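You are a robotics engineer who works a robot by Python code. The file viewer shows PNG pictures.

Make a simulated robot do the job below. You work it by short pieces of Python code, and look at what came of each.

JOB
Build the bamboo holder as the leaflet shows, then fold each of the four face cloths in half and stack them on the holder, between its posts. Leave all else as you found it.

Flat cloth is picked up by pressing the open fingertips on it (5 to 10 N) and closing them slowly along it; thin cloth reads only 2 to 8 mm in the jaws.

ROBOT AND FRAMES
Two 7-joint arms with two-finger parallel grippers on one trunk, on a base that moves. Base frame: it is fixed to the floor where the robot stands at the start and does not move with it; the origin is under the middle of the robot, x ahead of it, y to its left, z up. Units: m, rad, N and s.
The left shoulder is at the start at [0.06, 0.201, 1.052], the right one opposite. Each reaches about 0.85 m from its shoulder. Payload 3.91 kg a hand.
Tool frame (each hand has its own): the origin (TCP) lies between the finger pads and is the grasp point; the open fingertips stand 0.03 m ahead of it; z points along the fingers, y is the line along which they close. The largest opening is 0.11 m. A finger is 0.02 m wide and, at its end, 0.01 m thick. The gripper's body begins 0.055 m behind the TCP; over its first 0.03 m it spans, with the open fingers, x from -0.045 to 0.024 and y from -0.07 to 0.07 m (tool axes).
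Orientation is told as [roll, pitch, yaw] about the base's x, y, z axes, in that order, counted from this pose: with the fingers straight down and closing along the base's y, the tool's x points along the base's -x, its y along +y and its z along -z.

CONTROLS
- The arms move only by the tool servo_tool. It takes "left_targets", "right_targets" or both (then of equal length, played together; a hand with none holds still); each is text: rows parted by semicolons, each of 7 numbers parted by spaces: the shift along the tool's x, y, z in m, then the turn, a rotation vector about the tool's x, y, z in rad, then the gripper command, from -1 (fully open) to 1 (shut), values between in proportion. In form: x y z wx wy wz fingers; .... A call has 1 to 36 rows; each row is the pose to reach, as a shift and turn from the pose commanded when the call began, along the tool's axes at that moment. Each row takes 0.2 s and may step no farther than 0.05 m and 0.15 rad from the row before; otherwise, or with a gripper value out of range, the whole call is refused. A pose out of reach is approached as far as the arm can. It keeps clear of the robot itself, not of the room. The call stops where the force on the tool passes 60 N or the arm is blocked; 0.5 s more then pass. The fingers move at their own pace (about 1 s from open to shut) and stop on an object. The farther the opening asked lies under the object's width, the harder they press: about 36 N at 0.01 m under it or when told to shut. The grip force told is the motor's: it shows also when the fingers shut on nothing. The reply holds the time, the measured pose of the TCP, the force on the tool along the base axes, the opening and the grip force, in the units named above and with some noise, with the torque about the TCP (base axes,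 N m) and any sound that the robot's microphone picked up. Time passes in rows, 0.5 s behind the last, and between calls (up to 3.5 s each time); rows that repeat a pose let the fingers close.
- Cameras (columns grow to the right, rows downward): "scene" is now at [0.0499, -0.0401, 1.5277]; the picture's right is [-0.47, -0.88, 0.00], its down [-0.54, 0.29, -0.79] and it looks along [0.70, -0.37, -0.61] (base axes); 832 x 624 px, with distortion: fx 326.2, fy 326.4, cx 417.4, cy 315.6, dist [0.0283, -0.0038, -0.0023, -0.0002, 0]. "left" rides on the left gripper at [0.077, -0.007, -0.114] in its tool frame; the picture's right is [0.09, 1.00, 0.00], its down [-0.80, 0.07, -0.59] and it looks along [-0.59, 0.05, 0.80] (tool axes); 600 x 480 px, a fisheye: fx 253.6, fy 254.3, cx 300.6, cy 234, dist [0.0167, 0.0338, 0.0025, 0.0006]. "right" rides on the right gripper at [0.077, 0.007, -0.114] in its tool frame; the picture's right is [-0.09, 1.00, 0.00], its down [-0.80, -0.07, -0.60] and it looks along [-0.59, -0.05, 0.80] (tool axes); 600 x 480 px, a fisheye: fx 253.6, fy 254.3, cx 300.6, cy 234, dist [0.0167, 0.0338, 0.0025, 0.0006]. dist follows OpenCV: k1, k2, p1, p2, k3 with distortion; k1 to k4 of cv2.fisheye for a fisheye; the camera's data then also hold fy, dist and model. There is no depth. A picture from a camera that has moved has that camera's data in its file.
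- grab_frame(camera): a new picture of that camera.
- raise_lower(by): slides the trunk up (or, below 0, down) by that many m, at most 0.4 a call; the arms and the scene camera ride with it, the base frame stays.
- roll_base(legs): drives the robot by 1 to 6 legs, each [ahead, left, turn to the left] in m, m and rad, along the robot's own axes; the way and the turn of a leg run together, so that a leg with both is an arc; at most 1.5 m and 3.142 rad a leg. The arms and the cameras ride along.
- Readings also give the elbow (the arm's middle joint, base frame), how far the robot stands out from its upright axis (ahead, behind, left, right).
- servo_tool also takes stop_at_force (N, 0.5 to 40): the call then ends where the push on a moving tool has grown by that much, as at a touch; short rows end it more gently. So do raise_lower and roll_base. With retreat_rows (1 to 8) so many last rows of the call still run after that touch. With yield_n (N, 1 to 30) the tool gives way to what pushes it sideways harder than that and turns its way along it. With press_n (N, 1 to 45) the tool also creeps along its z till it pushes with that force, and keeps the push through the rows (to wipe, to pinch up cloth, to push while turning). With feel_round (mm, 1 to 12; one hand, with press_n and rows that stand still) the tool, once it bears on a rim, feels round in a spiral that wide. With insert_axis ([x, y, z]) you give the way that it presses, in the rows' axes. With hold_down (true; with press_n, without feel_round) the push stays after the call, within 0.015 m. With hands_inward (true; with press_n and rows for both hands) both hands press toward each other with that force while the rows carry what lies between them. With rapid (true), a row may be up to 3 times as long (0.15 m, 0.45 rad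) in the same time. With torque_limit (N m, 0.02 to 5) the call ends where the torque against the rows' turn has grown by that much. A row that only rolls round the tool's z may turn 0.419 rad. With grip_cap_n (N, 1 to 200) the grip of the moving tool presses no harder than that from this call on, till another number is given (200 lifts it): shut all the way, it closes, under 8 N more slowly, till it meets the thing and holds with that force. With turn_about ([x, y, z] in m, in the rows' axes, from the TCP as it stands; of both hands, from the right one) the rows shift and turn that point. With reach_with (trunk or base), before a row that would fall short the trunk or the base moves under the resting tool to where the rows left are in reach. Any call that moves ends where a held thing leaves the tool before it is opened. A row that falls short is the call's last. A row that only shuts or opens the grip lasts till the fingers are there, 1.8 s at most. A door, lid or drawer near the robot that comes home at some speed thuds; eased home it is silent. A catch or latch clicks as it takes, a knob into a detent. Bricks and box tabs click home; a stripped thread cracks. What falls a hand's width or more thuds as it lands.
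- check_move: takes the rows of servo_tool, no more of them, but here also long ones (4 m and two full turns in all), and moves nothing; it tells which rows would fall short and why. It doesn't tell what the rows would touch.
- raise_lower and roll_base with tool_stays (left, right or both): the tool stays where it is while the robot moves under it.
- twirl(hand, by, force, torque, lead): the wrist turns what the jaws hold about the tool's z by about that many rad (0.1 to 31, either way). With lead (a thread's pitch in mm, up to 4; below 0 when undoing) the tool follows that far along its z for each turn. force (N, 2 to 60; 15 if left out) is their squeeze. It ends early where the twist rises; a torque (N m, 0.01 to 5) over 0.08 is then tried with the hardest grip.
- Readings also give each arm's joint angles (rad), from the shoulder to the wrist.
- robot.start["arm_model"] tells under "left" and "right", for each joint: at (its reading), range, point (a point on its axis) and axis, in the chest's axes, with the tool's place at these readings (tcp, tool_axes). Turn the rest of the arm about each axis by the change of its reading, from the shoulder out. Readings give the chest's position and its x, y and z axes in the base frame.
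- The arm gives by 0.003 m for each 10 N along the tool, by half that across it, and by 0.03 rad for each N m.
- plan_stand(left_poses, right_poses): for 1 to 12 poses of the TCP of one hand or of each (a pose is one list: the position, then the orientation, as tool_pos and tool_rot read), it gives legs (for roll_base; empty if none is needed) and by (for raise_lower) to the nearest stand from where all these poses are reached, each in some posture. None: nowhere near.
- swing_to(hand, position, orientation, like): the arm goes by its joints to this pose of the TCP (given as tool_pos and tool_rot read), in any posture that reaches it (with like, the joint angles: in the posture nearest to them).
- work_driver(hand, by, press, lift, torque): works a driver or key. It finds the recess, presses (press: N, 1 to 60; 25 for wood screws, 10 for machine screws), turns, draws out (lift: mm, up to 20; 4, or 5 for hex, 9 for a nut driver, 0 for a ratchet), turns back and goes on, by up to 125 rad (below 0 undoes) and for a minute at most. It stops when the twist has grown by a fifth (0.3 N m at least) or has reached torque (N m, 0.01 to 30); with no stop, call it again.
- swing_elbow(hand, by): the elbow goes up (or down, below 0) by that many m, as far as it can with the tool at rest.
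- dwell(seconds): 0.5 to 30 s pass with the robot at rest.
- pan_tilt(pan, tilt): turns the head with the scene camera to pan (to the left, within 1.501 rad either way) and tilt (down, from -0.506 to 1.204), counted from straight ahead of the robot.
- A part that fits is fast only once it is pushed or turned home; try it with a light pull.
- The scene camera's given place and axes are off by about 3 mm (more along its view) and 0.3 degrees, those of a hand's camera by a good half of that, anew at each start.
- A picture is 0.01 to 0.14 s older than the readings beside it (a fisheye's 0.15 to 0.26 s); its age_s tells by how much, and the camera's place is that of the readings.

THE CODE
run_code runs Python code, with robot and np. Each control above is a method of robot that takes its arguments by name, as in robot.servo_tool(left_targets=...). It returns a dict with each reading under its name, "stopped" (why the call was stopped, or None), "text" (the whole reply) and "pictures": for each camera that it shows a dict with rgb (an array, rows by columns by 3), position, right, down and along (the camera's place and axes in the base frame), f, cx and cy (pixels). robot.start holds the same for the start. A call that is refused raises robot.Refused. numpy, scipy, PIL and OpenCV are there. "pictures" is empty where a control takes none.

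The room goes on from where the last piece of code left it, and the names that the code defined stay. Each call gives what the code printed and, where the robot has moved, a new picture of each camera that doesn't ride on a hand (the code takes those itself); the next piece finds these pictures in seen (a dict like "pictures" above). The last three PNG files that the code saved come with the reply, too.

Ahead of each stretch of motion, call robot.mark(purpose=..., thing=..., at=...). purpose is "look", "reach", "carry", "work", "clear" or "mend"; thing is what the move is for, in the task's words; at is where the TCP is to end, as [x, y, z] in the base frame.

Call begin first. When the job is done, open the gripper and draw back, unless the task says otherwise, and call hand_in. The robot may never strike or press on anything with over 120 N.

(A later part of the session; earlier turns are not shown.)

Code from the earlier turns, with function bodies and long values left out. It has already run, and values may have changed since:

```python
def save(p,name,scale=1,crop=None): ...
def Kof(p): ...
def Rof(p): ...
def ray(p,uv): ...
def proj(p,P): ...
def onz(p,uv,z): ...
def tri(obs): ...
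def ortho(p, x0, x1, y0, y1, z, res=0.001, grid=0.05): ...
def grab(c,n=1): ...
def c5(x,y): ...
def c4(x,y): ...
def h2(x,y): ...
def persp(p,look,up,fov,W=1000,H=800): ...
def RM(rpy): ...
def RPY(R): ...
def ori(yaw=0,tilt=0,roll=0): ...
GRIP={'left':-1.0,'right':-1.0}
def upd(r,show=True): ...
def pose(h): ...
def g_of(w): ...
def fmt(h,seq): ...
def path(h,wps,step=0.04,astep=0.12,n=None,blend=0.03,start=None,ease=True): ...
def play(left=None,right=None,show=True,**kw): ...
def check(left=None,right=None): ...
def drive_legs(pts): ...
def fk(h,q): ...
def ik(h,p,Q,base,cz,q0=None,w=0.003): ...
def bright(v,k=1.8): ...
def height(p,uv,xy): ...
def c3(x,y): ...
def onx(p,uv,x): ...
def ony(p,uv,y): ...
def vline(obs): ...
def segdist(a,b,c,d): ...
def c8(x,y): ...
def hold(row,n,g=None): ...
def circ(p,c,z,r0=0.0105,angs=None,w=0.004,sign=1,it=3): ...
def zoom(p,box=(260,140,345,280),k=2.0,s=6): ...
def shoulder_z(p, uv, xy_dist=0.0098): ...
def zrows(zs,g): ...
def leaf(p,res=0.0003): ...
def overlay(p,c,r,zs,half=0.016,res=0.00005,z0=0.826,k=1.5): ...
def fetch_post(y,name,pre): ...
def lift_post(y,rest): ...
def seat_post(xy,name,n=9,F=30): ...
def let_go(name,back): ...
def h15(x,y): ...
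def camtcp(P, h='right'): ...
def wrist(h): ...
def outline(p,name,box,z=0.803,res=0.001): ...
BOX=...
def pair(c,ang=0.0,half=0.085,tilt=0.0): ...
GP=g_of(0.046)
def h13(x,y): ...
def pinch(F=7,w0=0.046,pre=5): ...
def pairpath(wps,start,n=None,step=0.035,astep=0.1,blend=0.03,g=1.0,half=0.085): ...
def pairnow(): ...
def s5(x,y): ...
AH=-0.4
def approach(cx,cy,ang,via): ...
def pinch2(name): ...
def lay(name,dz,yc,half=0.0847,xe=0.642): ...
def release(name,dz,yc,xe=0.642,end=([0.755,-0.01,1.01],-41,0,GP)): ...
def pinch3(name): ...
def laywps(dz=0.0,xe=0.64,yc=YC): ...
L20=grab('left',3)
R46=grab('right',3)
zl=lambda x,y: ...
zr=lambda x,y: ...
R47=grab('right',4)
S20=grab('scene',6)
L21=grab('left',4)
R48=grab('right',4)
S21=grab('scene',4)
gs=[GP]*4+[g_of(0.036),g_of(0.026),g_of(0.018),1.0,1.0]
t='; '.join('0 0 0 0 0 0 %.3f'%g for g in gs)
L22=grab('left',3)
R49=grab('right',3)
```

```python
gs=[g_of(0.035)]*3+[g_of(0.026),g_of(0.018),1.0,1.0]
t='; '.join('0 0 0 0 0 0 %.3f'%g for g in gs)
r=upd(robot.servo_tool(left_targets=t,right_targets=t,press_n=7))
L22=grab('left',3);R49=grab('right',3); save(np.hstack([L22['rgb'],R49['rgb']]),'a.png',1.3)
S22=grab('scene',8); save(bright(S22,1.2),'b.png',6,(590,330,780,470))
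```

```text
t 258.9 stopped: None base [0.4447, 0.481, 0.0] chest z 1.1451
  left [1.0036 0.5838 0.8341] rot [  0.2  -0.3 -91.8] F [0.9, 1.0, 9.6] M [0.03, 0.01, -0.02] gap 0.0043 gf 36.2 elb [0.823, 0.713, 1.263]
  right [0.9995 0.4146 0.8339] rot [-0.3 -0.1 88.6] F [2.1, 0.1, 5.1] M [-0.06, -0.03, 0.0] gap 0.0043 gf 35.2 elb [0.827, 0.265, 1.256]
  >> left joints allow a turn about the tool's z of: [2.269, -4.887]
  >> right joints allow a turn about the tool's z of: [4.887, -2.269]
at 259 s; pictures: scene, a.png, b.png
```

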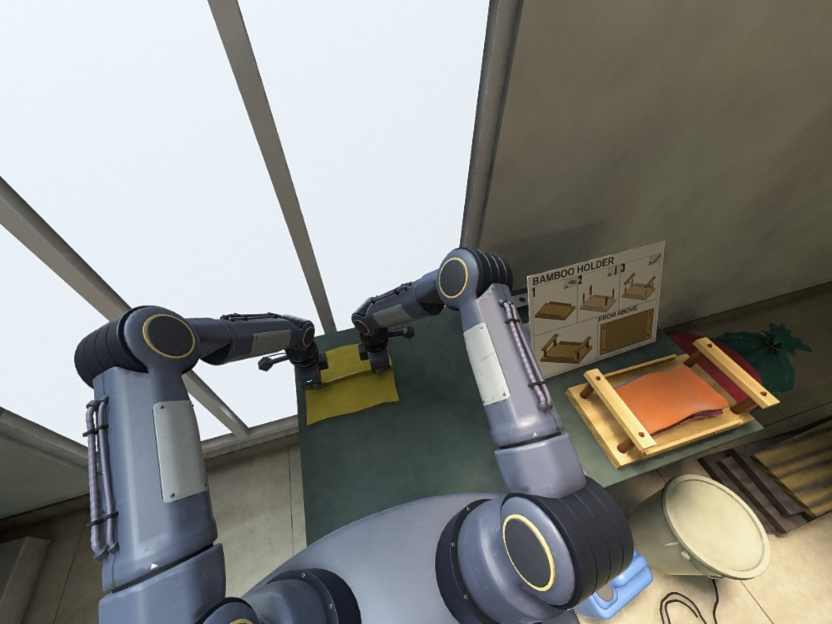

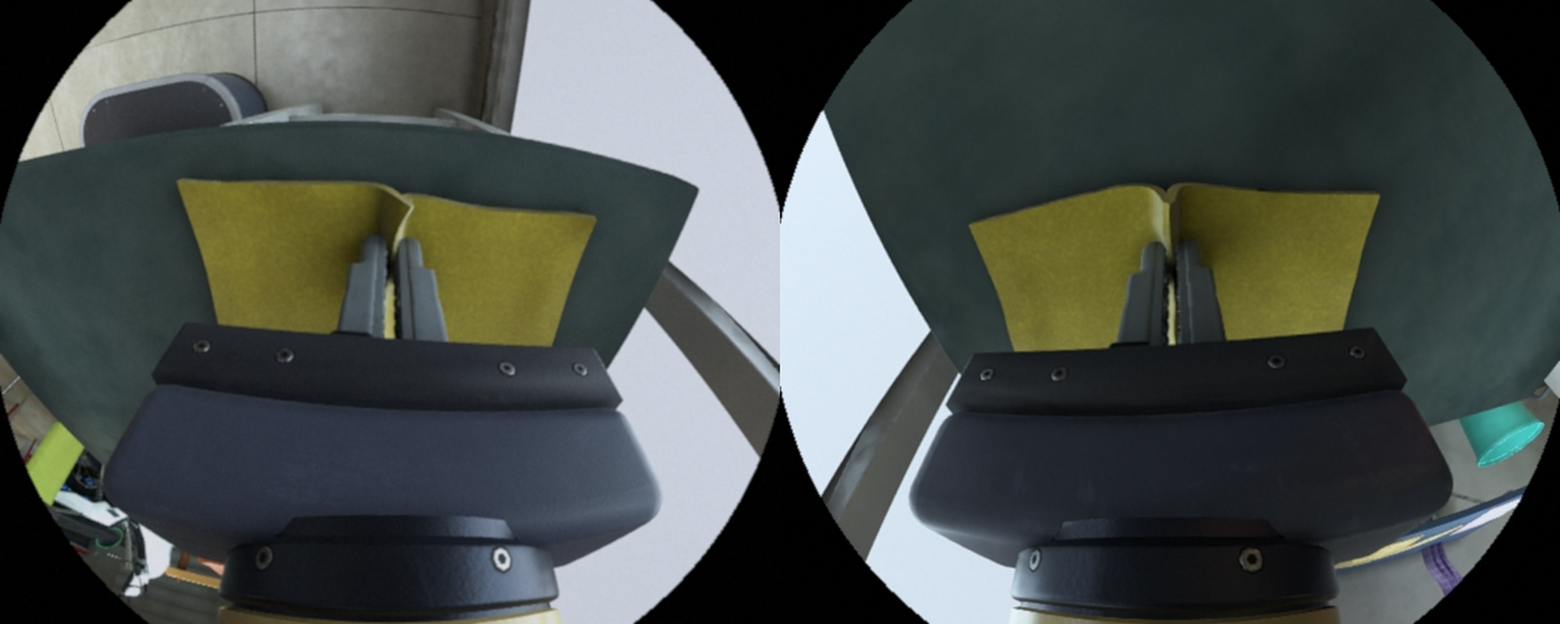

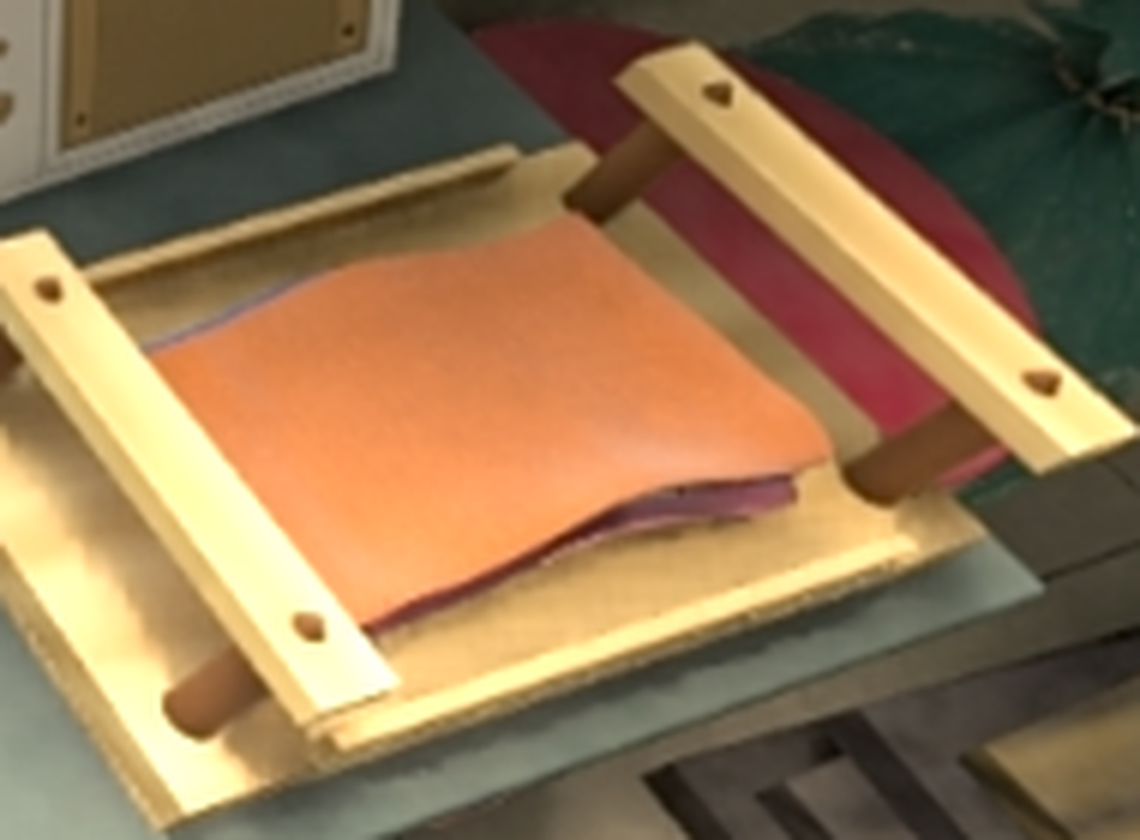

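```python
c0,an,hf=pairnow(); print(c0,an,hf)
robot.mark(purpose='work',thing='yellow face cloth, folded in half by lifting its middle line',at=[0.865,0.36,1.08])
sl,sr=pairpath([([c0[0],c0[1],0.925],an,0),([0.865,0.445,1.05],an,0)],(c0,an,0),step=0.025,blend=0.015,half=0.0847)
c=check(left=sl,right=sr); assert 'every row is in reach' in c['text']
r=play(left=sl,right=sr)
L23=grab('left',3);R50=grab('right',3); save(np.hstack([L23['rgb'],R50['rgb']]),'a.png',1.3)
S23=grab('scene',3); save(S23,'b.png',5,(290,290,490,470))
```

```text
[1.0017 0.4992 0.804 ] -1.3673974213845914 0.08451963017489249
every row is in reach
t 262.2 stopped: None base [0.4447, 0.481, 0.0] chest z 1.145
  left [0.8669 0.5287 1.0768] rot [ -0.4  -0.1 -91.5] F [0.2, -0.7, -0.5] M [-0.03, 0.04, -0.04] gap 0.0041 gf 36.0 elb [0.682, 0.733, 1.431]
  right [0.8631 0.3592 1.0765] rot [ 0.2  0.  88.7] F [0.4, 1.0, -0.6] M [-0.03, 0.06, 0.0] gap 0.0043 gf 34.9 elb [0.653, 0.185, 1.435]
  >> left joints allow a turn about the tool's z of: [2.618, -5.061]
  >> right joints allow a turn about the tool's z of: [5.236, -2.618]
at 263 s; pictures: scene, a.png, b.png
```

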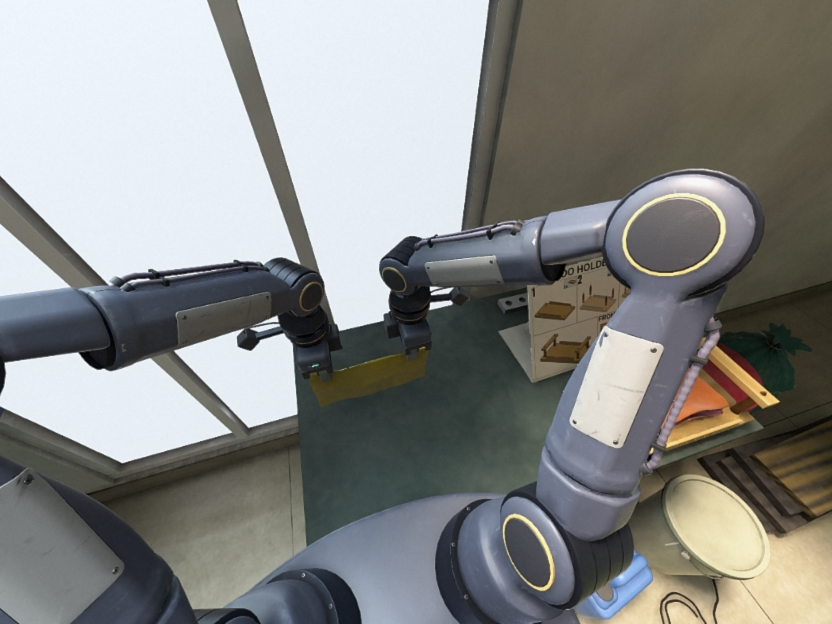

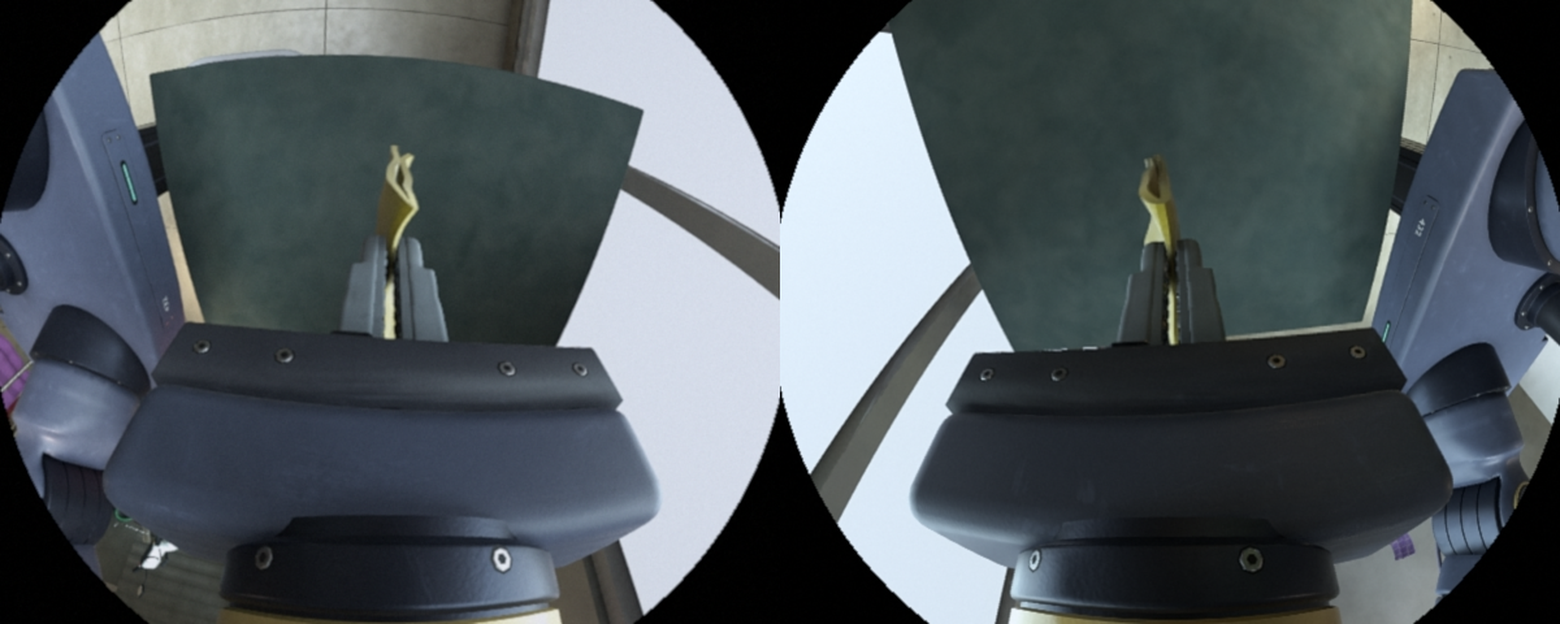

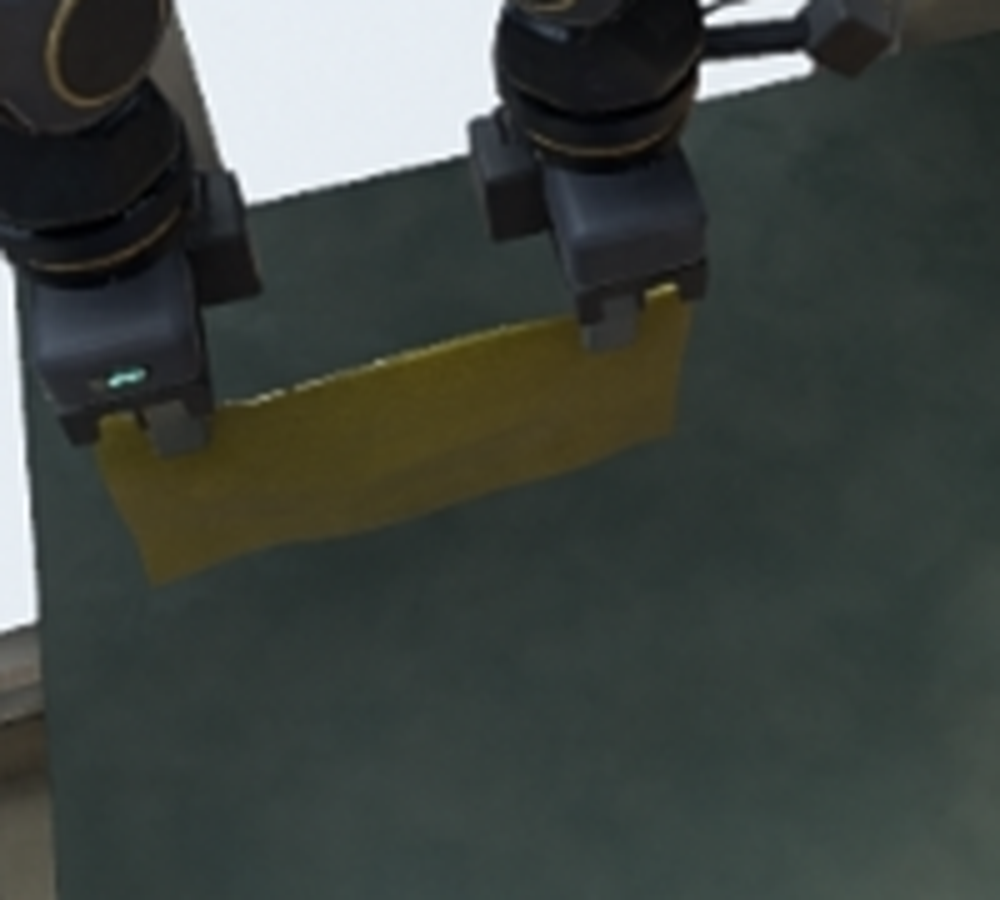

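```python
robot.mark(purpose='carry',thing='yellow face cloth, to the holder',at=[0.622,-0.321,0.897])
r=upd(robot.roll_base(legs=drive_legs([(0.428,0.283,np.radians(-40))])))
assert r['stopped'] is None and min(r['left_finger_gap'],r['right_finger_gap'])>0.003
c0,an,hf=pairnow(); yc=-0.236; half=0.0846
W=([0.797,yc,0.945],AH,10)
sl,sr=pairpath([([0.75,yc+0.01,1.05],AH,5),([0.797,yc,0.99],AH,10),W],(c0,an,0),step=0.03,astep=0.09,blend=0.02,half=half)
l2,r2=pairpath([([0.752,yc,0.944],AH,13),([0.712,yc,0.936],AH,19),([0.682,yc,0.920],AH,25),([0.657,yc,0.895],AH,32),([0.639,yc,0.873],AH,35)],W,step=0.018,blend=0.012,half=half)
robot.mark(purpose='carry',thing='yellow face cloth, laid folded on the stack in the holder',at=r2[-1][0].tolist())
c=check(left=sl+l2,right=sr+r2); assert 'every row is in reach' in c['text']
r=play(left=sl+l2,right=sr+r2)
L24=grab('left',3);R51=grab('right',3)
save(np.hstack([zoom(L24,(230,110,420,260),1.3,4),zoom(R51,(180,110,370,260),1.3,4)]),'a.png')
S24=grab('scene',3); save(bright(S24,1.3),'b.png',8,(390,280,510,390))
```

```text
t 265.5 stopped: None base [0.4297, 0.2871, -0.705] chest z 1.145
  left [0.781  0.0482 1.0767] rot [  -0.4    0.1 -131.5] F [-0.3, -0.4, -0.3] M [-0.04, 0.02, 0.07] gap 0.0041 gf 35.9 elb [0.772, 0.324, 1.431]
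  right [ 0.6684 -0.078   1.0769] rot [ 0.2  0.  48.4] F [0.6, 0.1, -0.7] M [0.04, 0.04, 0.1] gap 0.0043 gf 34.9 elb [0.395, -0.074, 1.435]
every row is in reach
t 271.6 stopped: None base [0.4297, 0.2872, -0.705] chest z 1.145
  left [ 0.6221 -0.1515  0.8979] rot [ 35.    0.  -90.4] F [0.0, 0.1, -0.4] M [-0.04, 0.04, -0.03] gap 0.0041 gf 35.1 elb [0.55, 0.089, 1.266]
  right [ 0.6208 -0.3205  0.8979] rot [-35.    0.   89.3] F [0.3, 0.3, -0.6] M [-0.03, 0.06, -0.03] gap 0.0041 gf 34.8 elb [0.279, -0.218, 1.262]
  >> left joints allow a turn about the tool's z of: [3.665, -2.793]
  >> right joints allow a turn about the tool's z of: [6.283, -0.873]
at 272 s; pictures: scene, a.png, b.png
```

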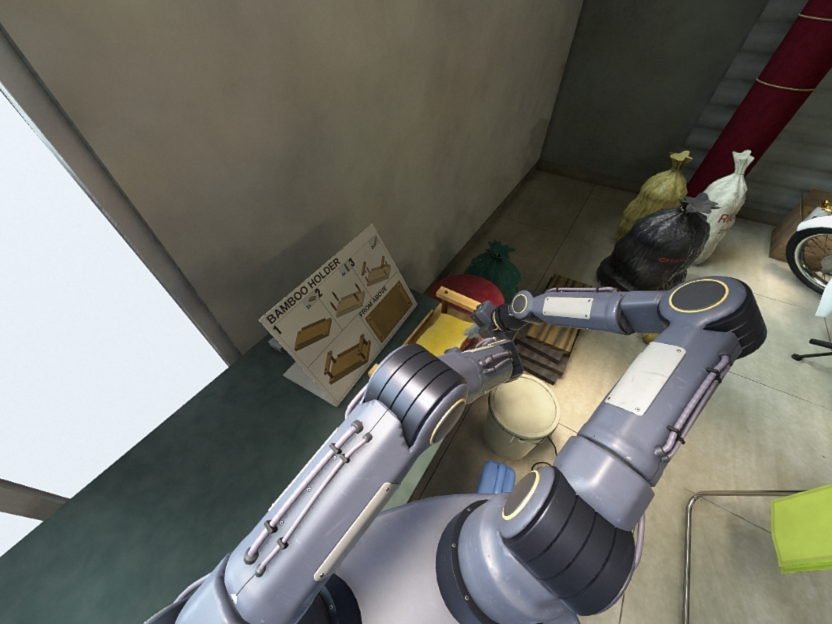

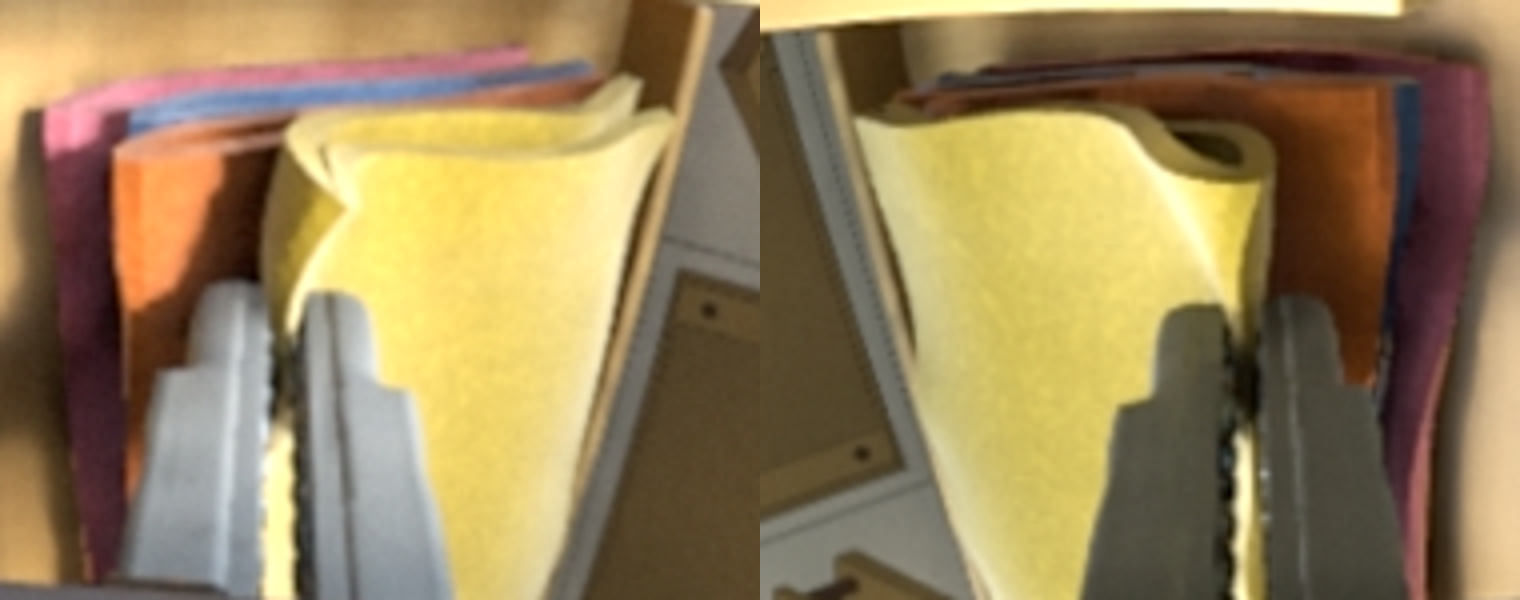

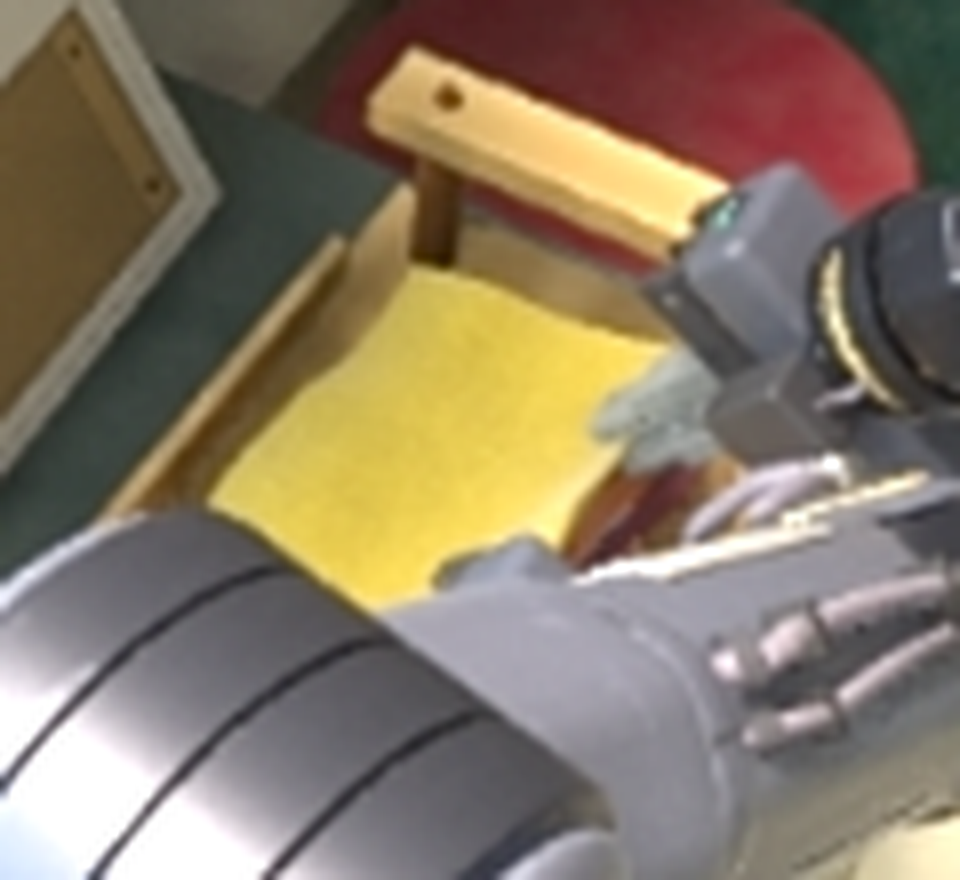

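```python
def release_last(name,dz,yc,xe):
    GRL=g_of(0.02); z=0.839+dz
    end=([0.71,-0.20,1.03],-6,0,GP)
    robot.mark(purpose='clear',thing=name,at=pair(end[0],end[1])[1][0].tolist())
    w=[([xe,yc,z+0.004],AH,35,GRL),([xe,yc,z+0.005],AH,35,GRL)]
    L=[];R=[]
    for x in w:
        a,b=pairpath([x],x,n=1,half=0.0847); L+=a;R+=b
    a,b=pairpath([([xe-0.018,yc,z+0.035],AH,35,GRL),([xe+0.005,yc,z+0.095],AH,20,GP),end],w[-1],step=0.03,astep=0.11,blend=0.012)
    L+=a;R+=b
    c=check(left=L,right=R); assert 'every row is in reach' in c['text']
    return play(left=L,right=R)
r=release_last('yellow face cloth',0.034,-0.236,0.639)
L25=grab('left',8);R52=grab('right',8);S25=grab('scene',8)
save(np.hstack([bright(persp(P,[0.685,yy,0.85],[1,0,0],50,760,760),1.4)['rgb'] for P,yy in ((L25,-0.16),(R52,-0.30))]),'a.png')
save(bright(S25,1.3),'b.png',8,(360,285,510,440))
save(np.hstack([ortho(bright(P,1.3),0.56,0.82,-0.44,-0.03,0.866,0.0006,0.05) for P in (L25,R52)]),'c.png')
```

```text
every row is in reach
t 274.1 stopped: None base [0.4297, 0.2872, -0.705] chest z 1.145
  left [ 0.7187 -0.1147  1.0606] rot [  0.    0.1 -96. ] F [-0.3, 0.0, -0.2] M [0.0, -0.05, -0.01] gap 0.0452 gf 0.0 elb [0.725, 0.18, 1.375]
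  right [ 0.7006 -0.2847  1.0601] rot [-0.1  0.1 84. ] F [0.4, -0.1, -0.7] M [0.0, 0.05, 0.01] gap 0.0452 gf 0.0 elb [0.425, -0.16, 1.356]
  >> left joints allow a turn about the tool's z of: [3.142, -3.84]
  >> right joints allow a turn about the tool's z of: [5.585, -1.222]
at 274 s; pictures: scene, a.png, b.png, c.png
```

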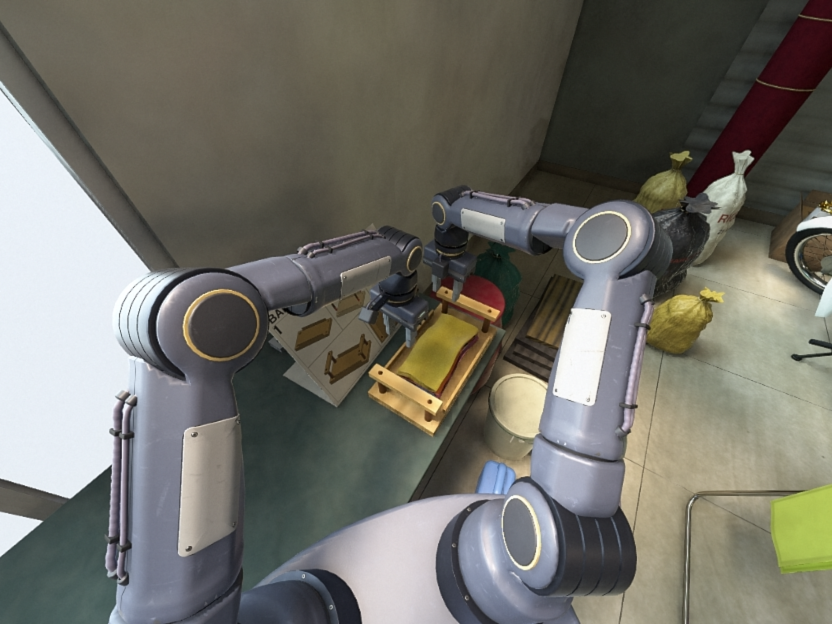

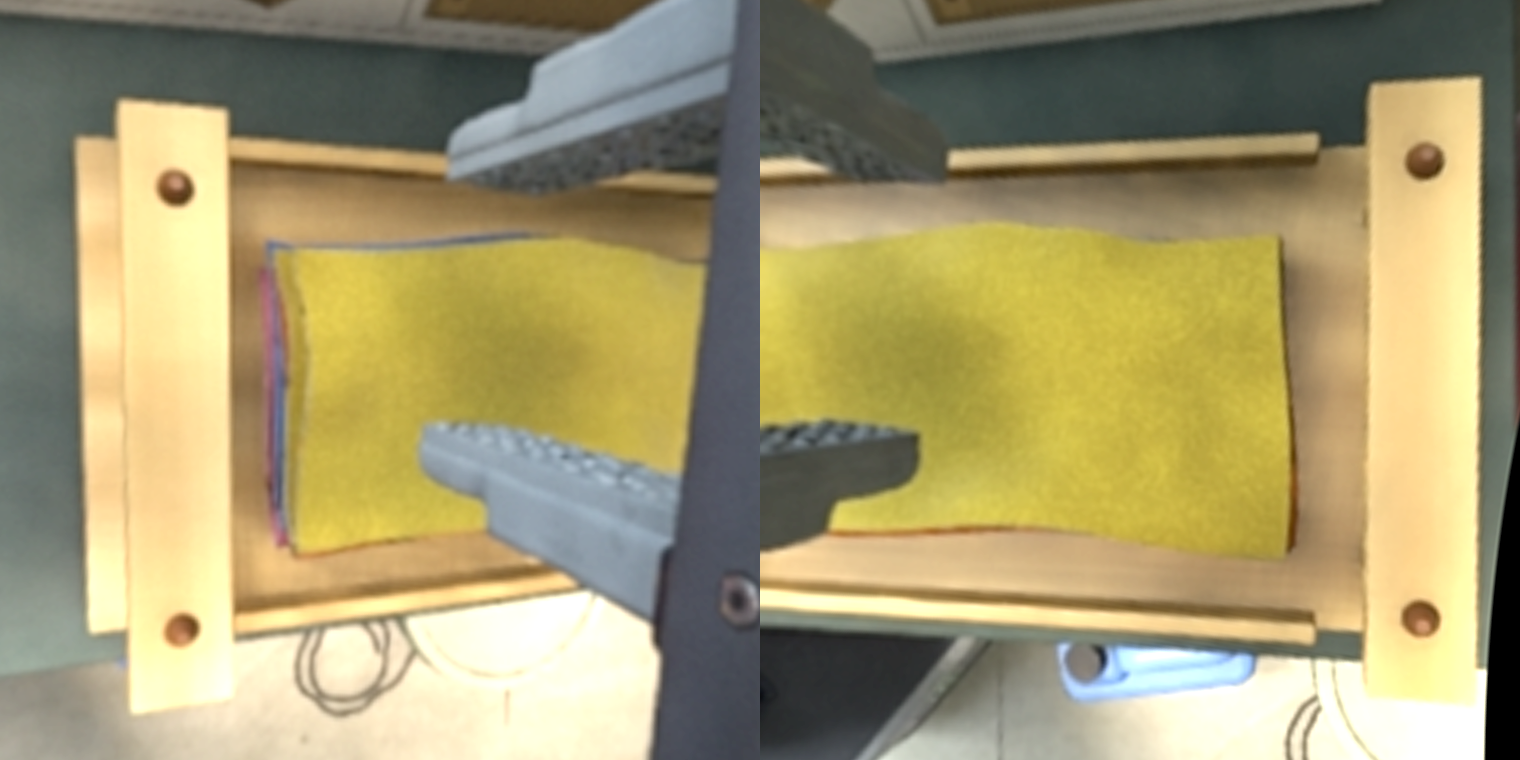

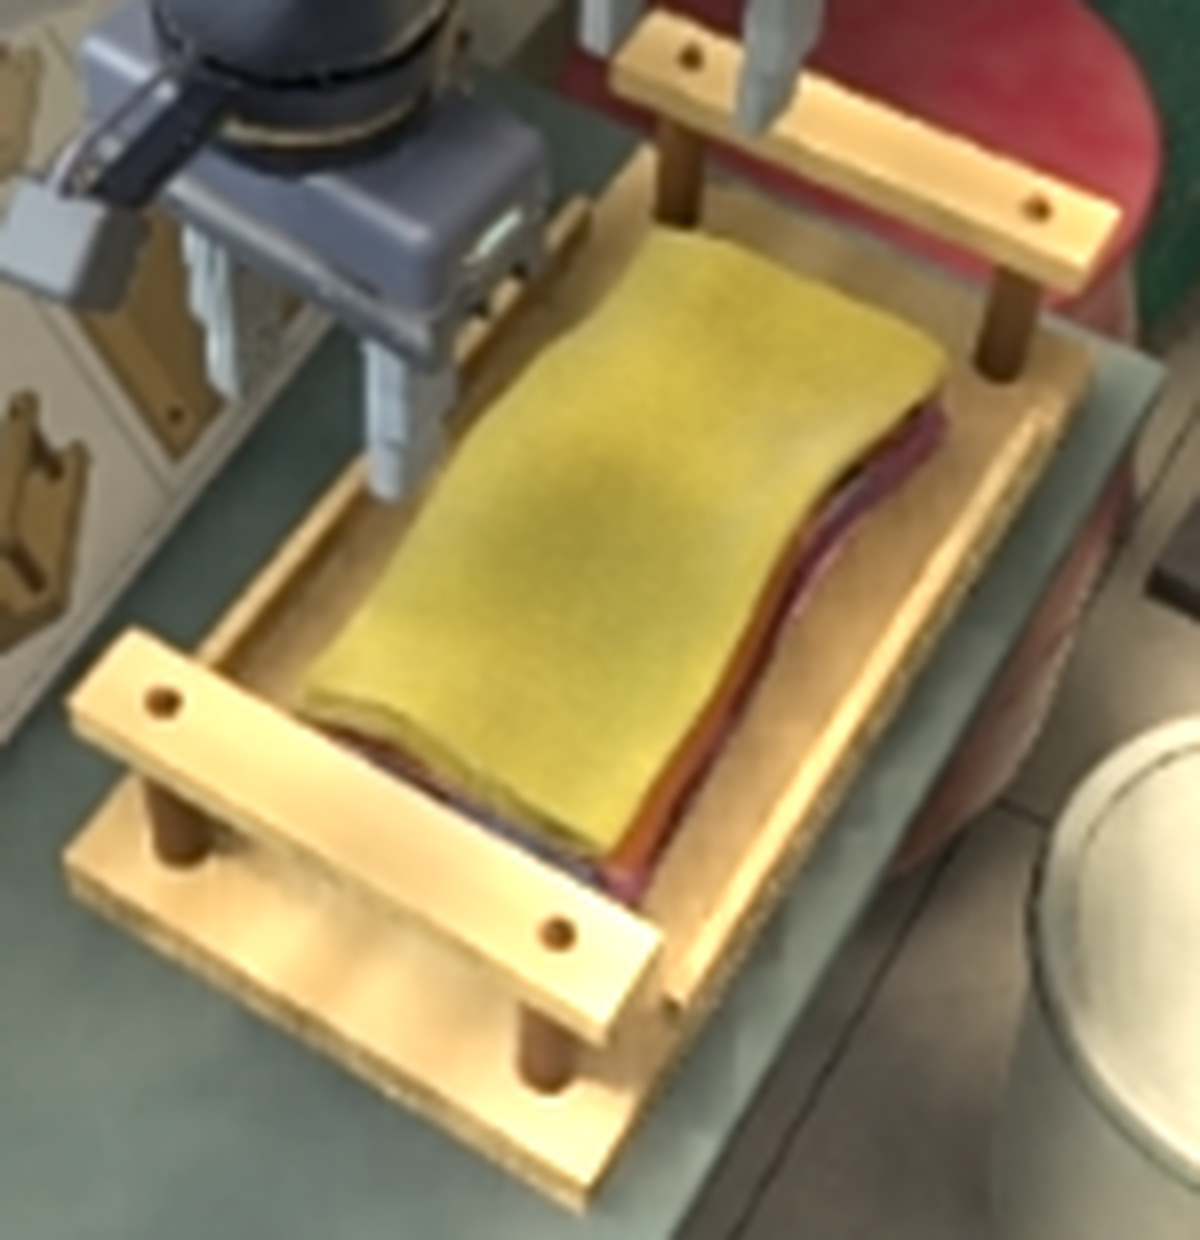

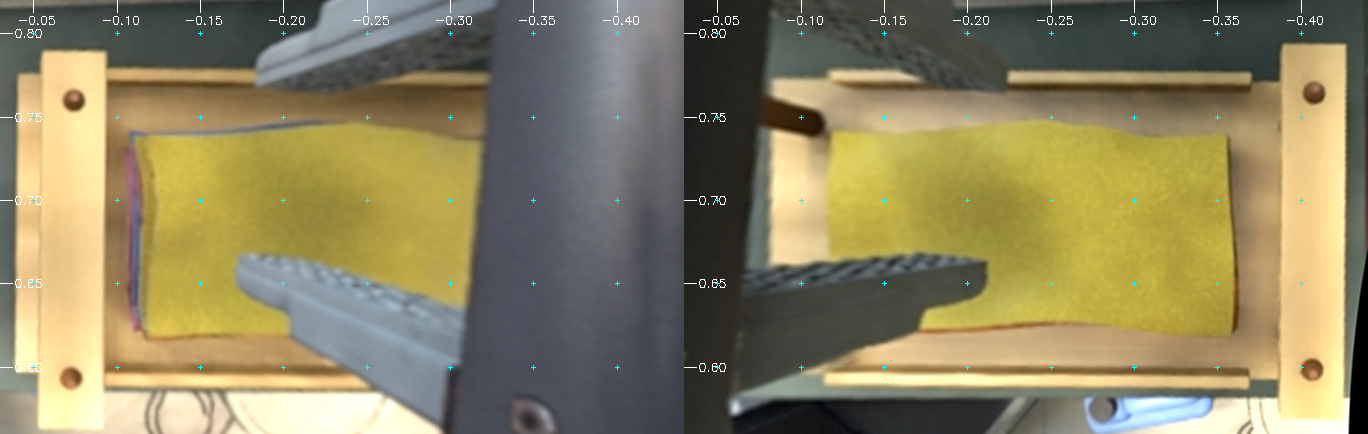

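```python
def gam(v,k=1.3,g=0.7):
    v=dict(v); v['rgb']=np.clip(255*(v['rgb']/255.*k)**g,0,255).astype(np.uint8); return v
a=gam(persp(L25,[0.69,-0.118,0.85],[0,-1,0],26,1400,500))['rgb']
b=gam(persp(L24,[0.70,-0.118,0.85],[0,-0.6,1],36,1400,500))['rgb']
save(np.vstack([a,b]),'a.png')
a=gam(persp(R52,[0.69,-0.358,0.85],[0,1,0],26,1400,500))['rgb']
b=gam(persp(R51,[0.70,-0.358,0.85],[0,0.6,1],36,1400,500))['rgb']
save(np.vstack([a,b]),'b.png')
S25=grab('scene',16)
save(gam(persp(S25,[0.69,-0.118,0.855],[0,0,1],11,1300,800),1.1,0.8),'c.png')
```

```text
at 274 s; pictures: a.png, b.png, c.png
```

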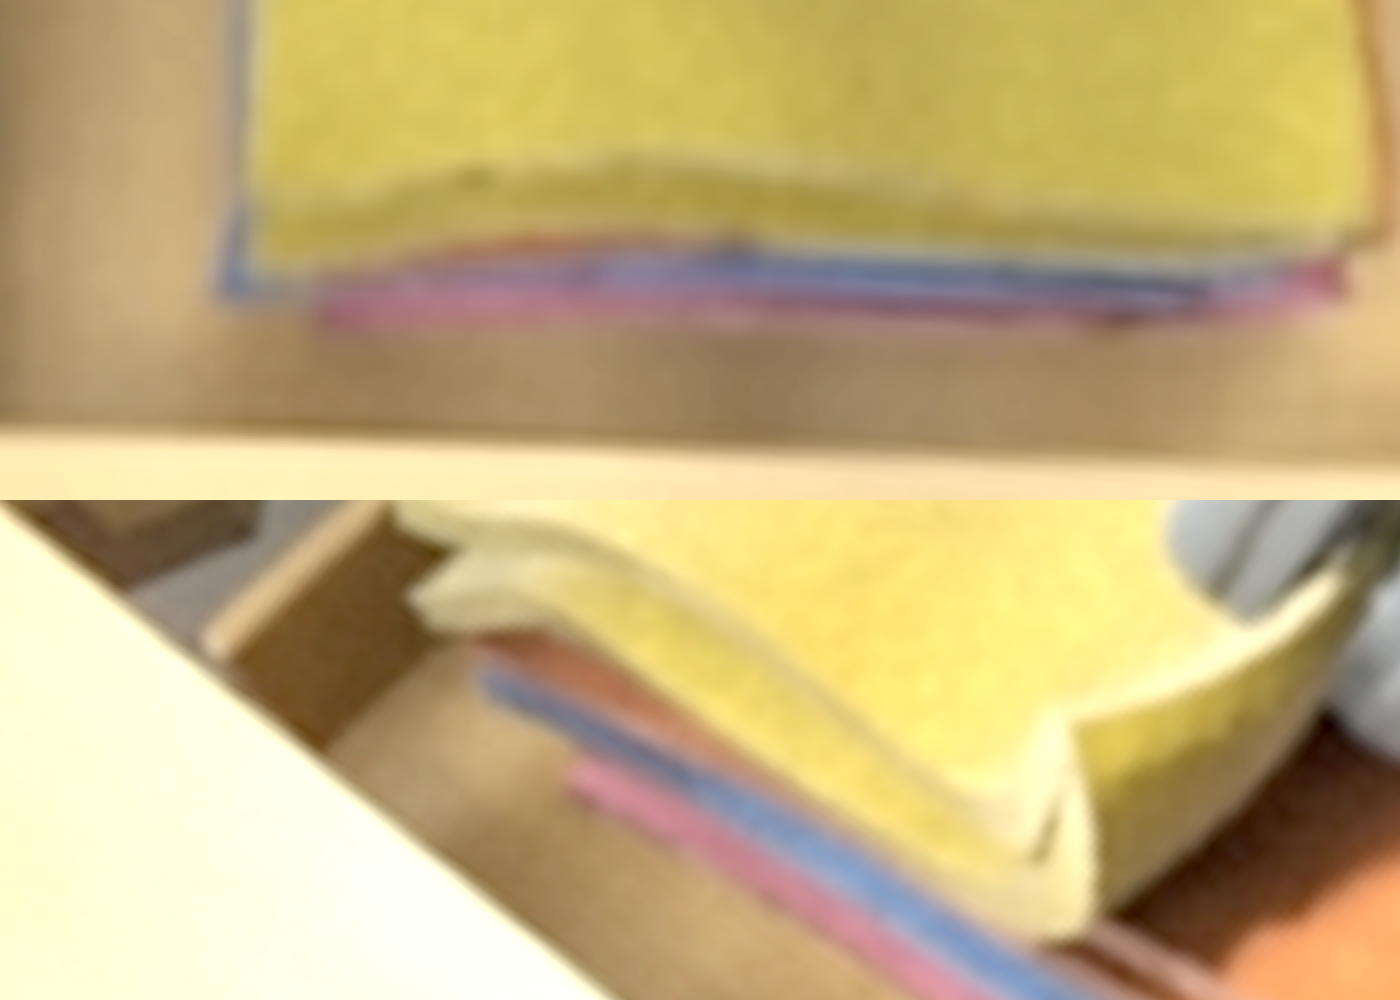

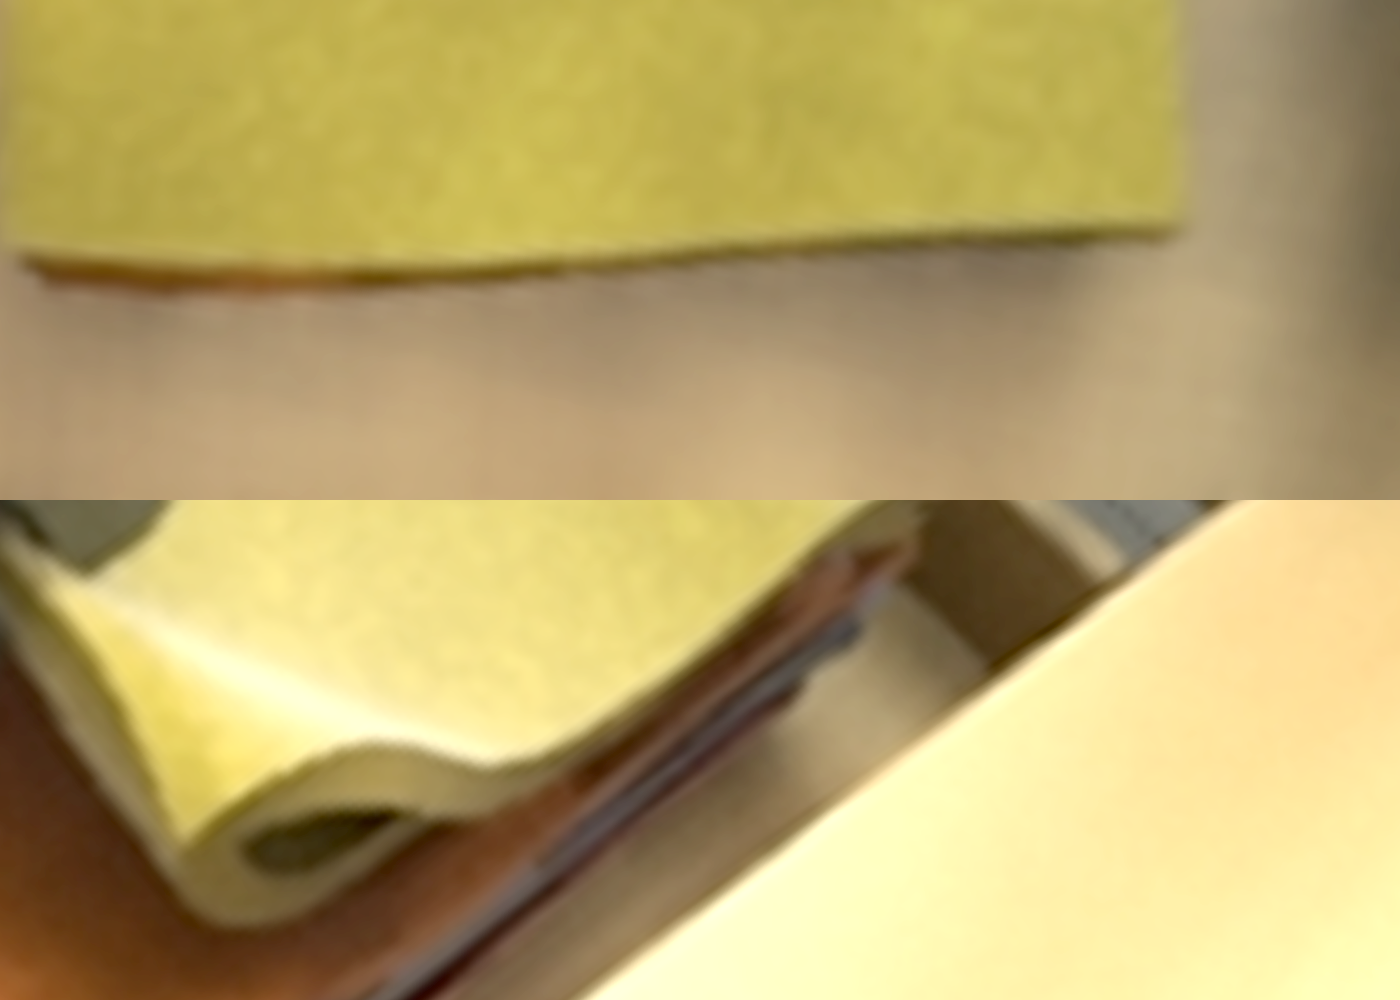

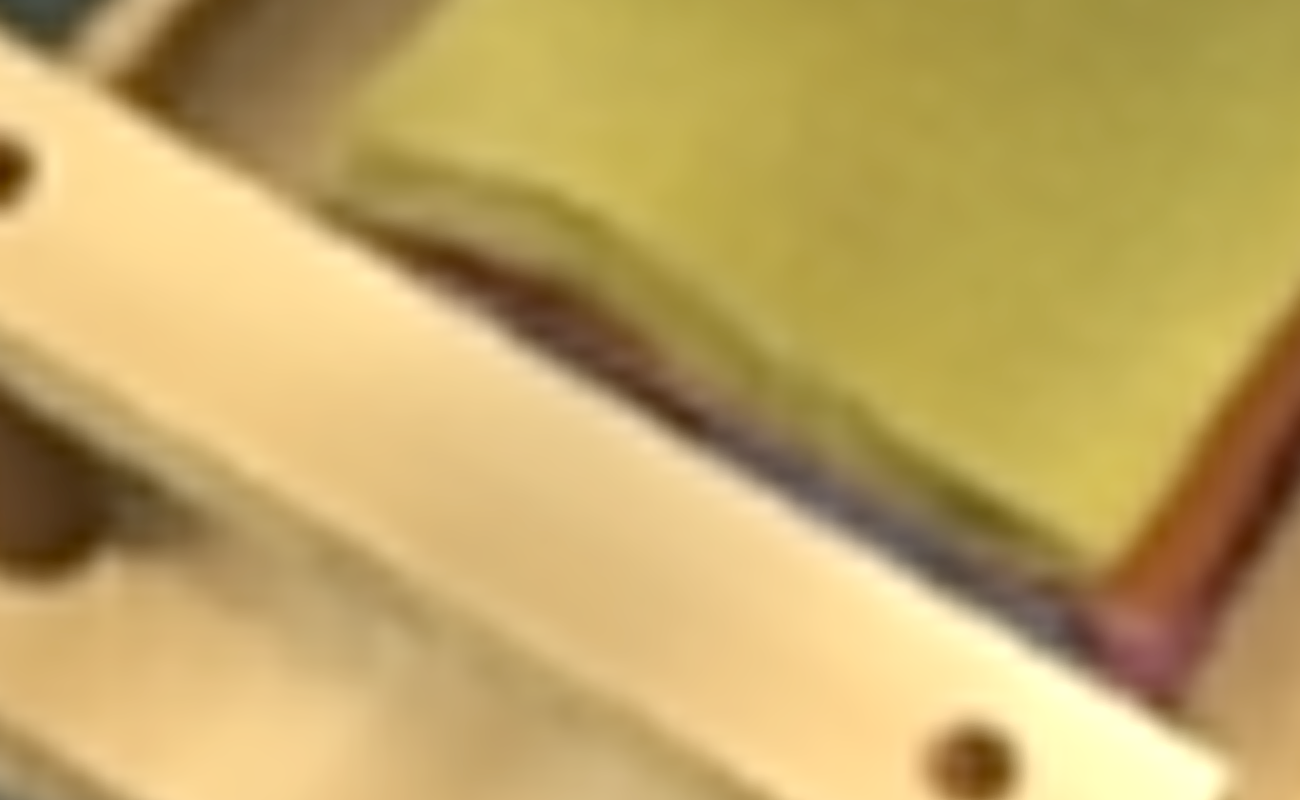

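```python
ims=[gam(persp(P,[0.73,-0.358,0.855],[0,0.6,1],16,700,500),1.3,0.65)['rgb'] for P in (R46,R51)]
ims2=[gam(persp(P,[0.73,-0.118,0.855],[0,-0.6,1],16,700,500),1.1,0.8)['rgb'] for P in (L20,L24)]
save(np.vstack([np.hstack(ims),np.hstack(ims2)]),'a.png')
VA=persp(L25,[0.69,-0.118,0.85],[0,-1,0],26,1400,500); VB=persp(S25,[0.69,-0.118,0.855],[0,0,1],11,1300,800)
ea=np.array([(250,200),(370,190),(480,168),(650,152),(850,170),(1050,198),(1250,215),(1350,215)],float)
eb=np.array([(350,150),(450,152),(540,182),(620,235),(760,335),(860,400),(1000,495),(1100,565)],float)
def dens(e,n=200):
    s=np.r_[0,np.cumsum(np.linalg.norm(np.diff(e,axis=0),axis=1))]; u=np.linspace(0,s[-1],n); return np.c_[np.interp(u,s,e[:,0]),np.interp(u,s,e[:,1])]
EB=dens(eb)
for a_ in ea:
    best=min(((np.abs(np.array(tri([(VA,a_),(VB,b_)])[1])).sum(),i) for i,b_ in enumerate(EB)))
    print(tri([(VA,a_),(VB,EB[best[1]])])[0],round(best[0],1))
```

```text
[ 0.7377 -0.118   0.8715] 32.7
[ 0.7258 -0.1133  0.8896] 1.8
[ 0.7153 -0.1136  0.8976] 0.2
[ 0.6993 -0.1154  0.8981] 1.1
[ 0.6797 -0.1148  0.8957] 1.1
[ 0.6612 -0.1113  0.9002] 0.7
[ 0.6413 -0.1105  0.8988] 0.8
[ 0.6297 -0.1121  0.8934] 0.6
at 274 s; pictures: a.png
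```

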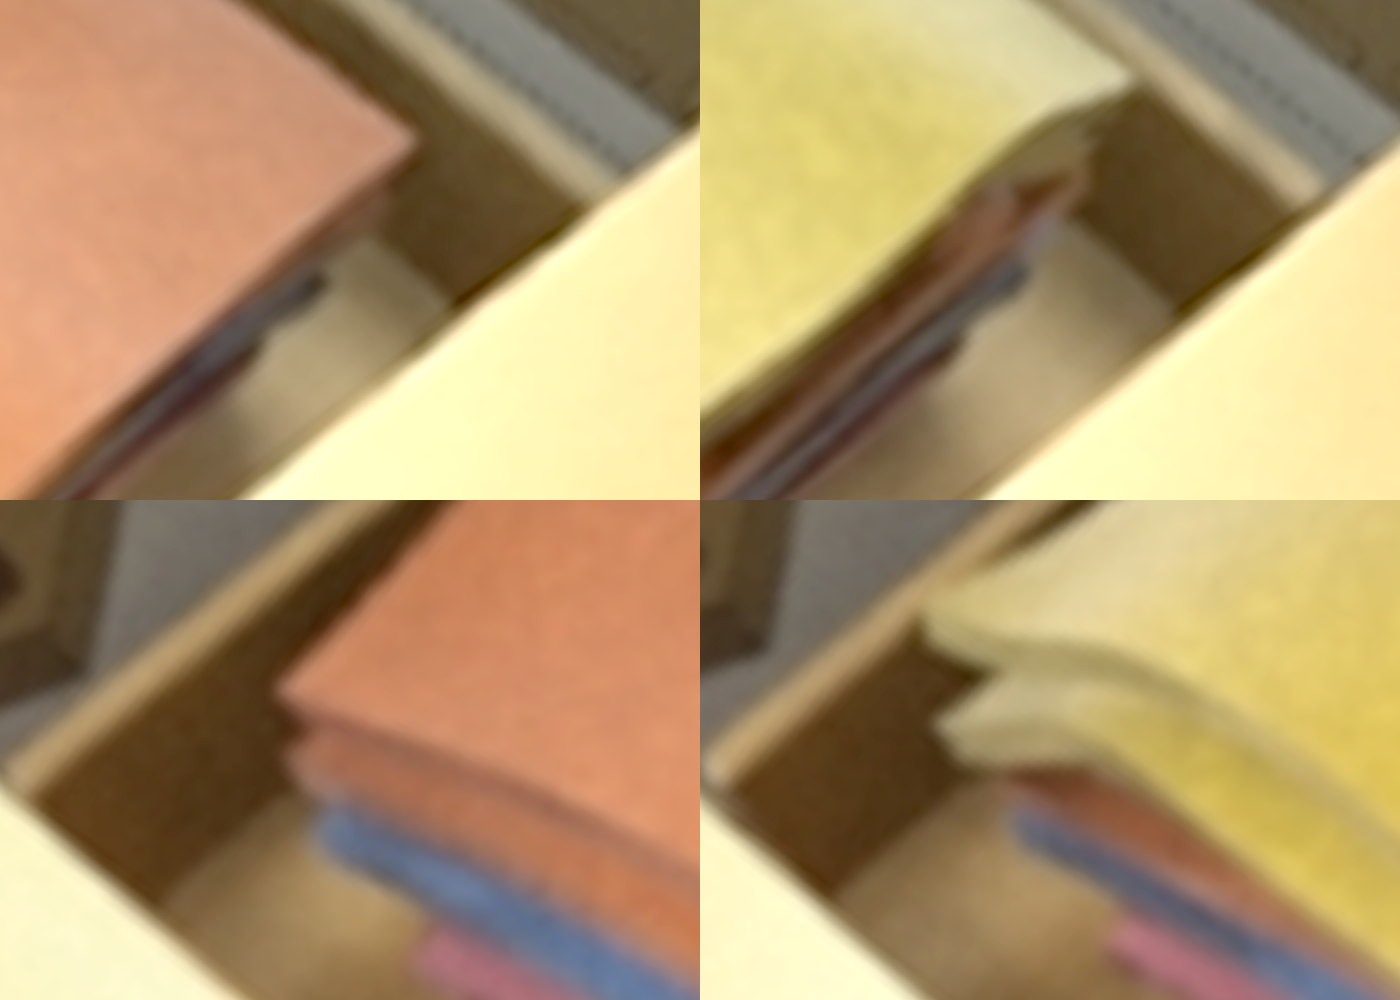

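```python
robot.mark(purpose='look',thing='layers of the stacked face cloths, from the side',at=[0.70,-0.015,0.868])
QV=ori(-90,45)
sl=path('left',[([0.705,0.01,1.01],ori(-92,20),-1.0),([0.70,0.0,0.90],ori(-90,42)),([0.70,-0.015,0.868],QV)],step=0.035,astep=0.11,blend=0.02)
c=check(left=sl); assert 'every row is in reach' in c['text']
r=play(left=sl)
L26=grab('left',16); save(L26,'l.png',1.5)
VS=persp(L26,[0.685,-0.118,0.855],[0,0,1],36,1500,700); save(gam(VS,1.3,0.75),'a.png')
```

```text
every row is in reach
t 276.6 stopped: None base [0.4297, 0.2872, -0.705] chest z 1.1442
  left [ 0.7004 -0.0153  0.8678] rot [  0.1 -45.2 -90.1] F [-0.6, 0.1, 0.5] M [0.04, -0.06, 0.05] gap 0.1098 gf 0.0 elb [0.665, 0.118, 1.323]
  right [ 0.7009 -0.2842  1.0598] rot [-0.2  0.1 84.1] F [0.7, 0.1, -0.6] M [-0.03, 0.1, 0.0] gap 0.0452 gf 0.1 elb [0.425, -0.16, 1.355]
  >> left joints allow a turn about the tool's z of: [1.745, -5.585]
at 277 s; pictures: scene, l.png, a.png
```

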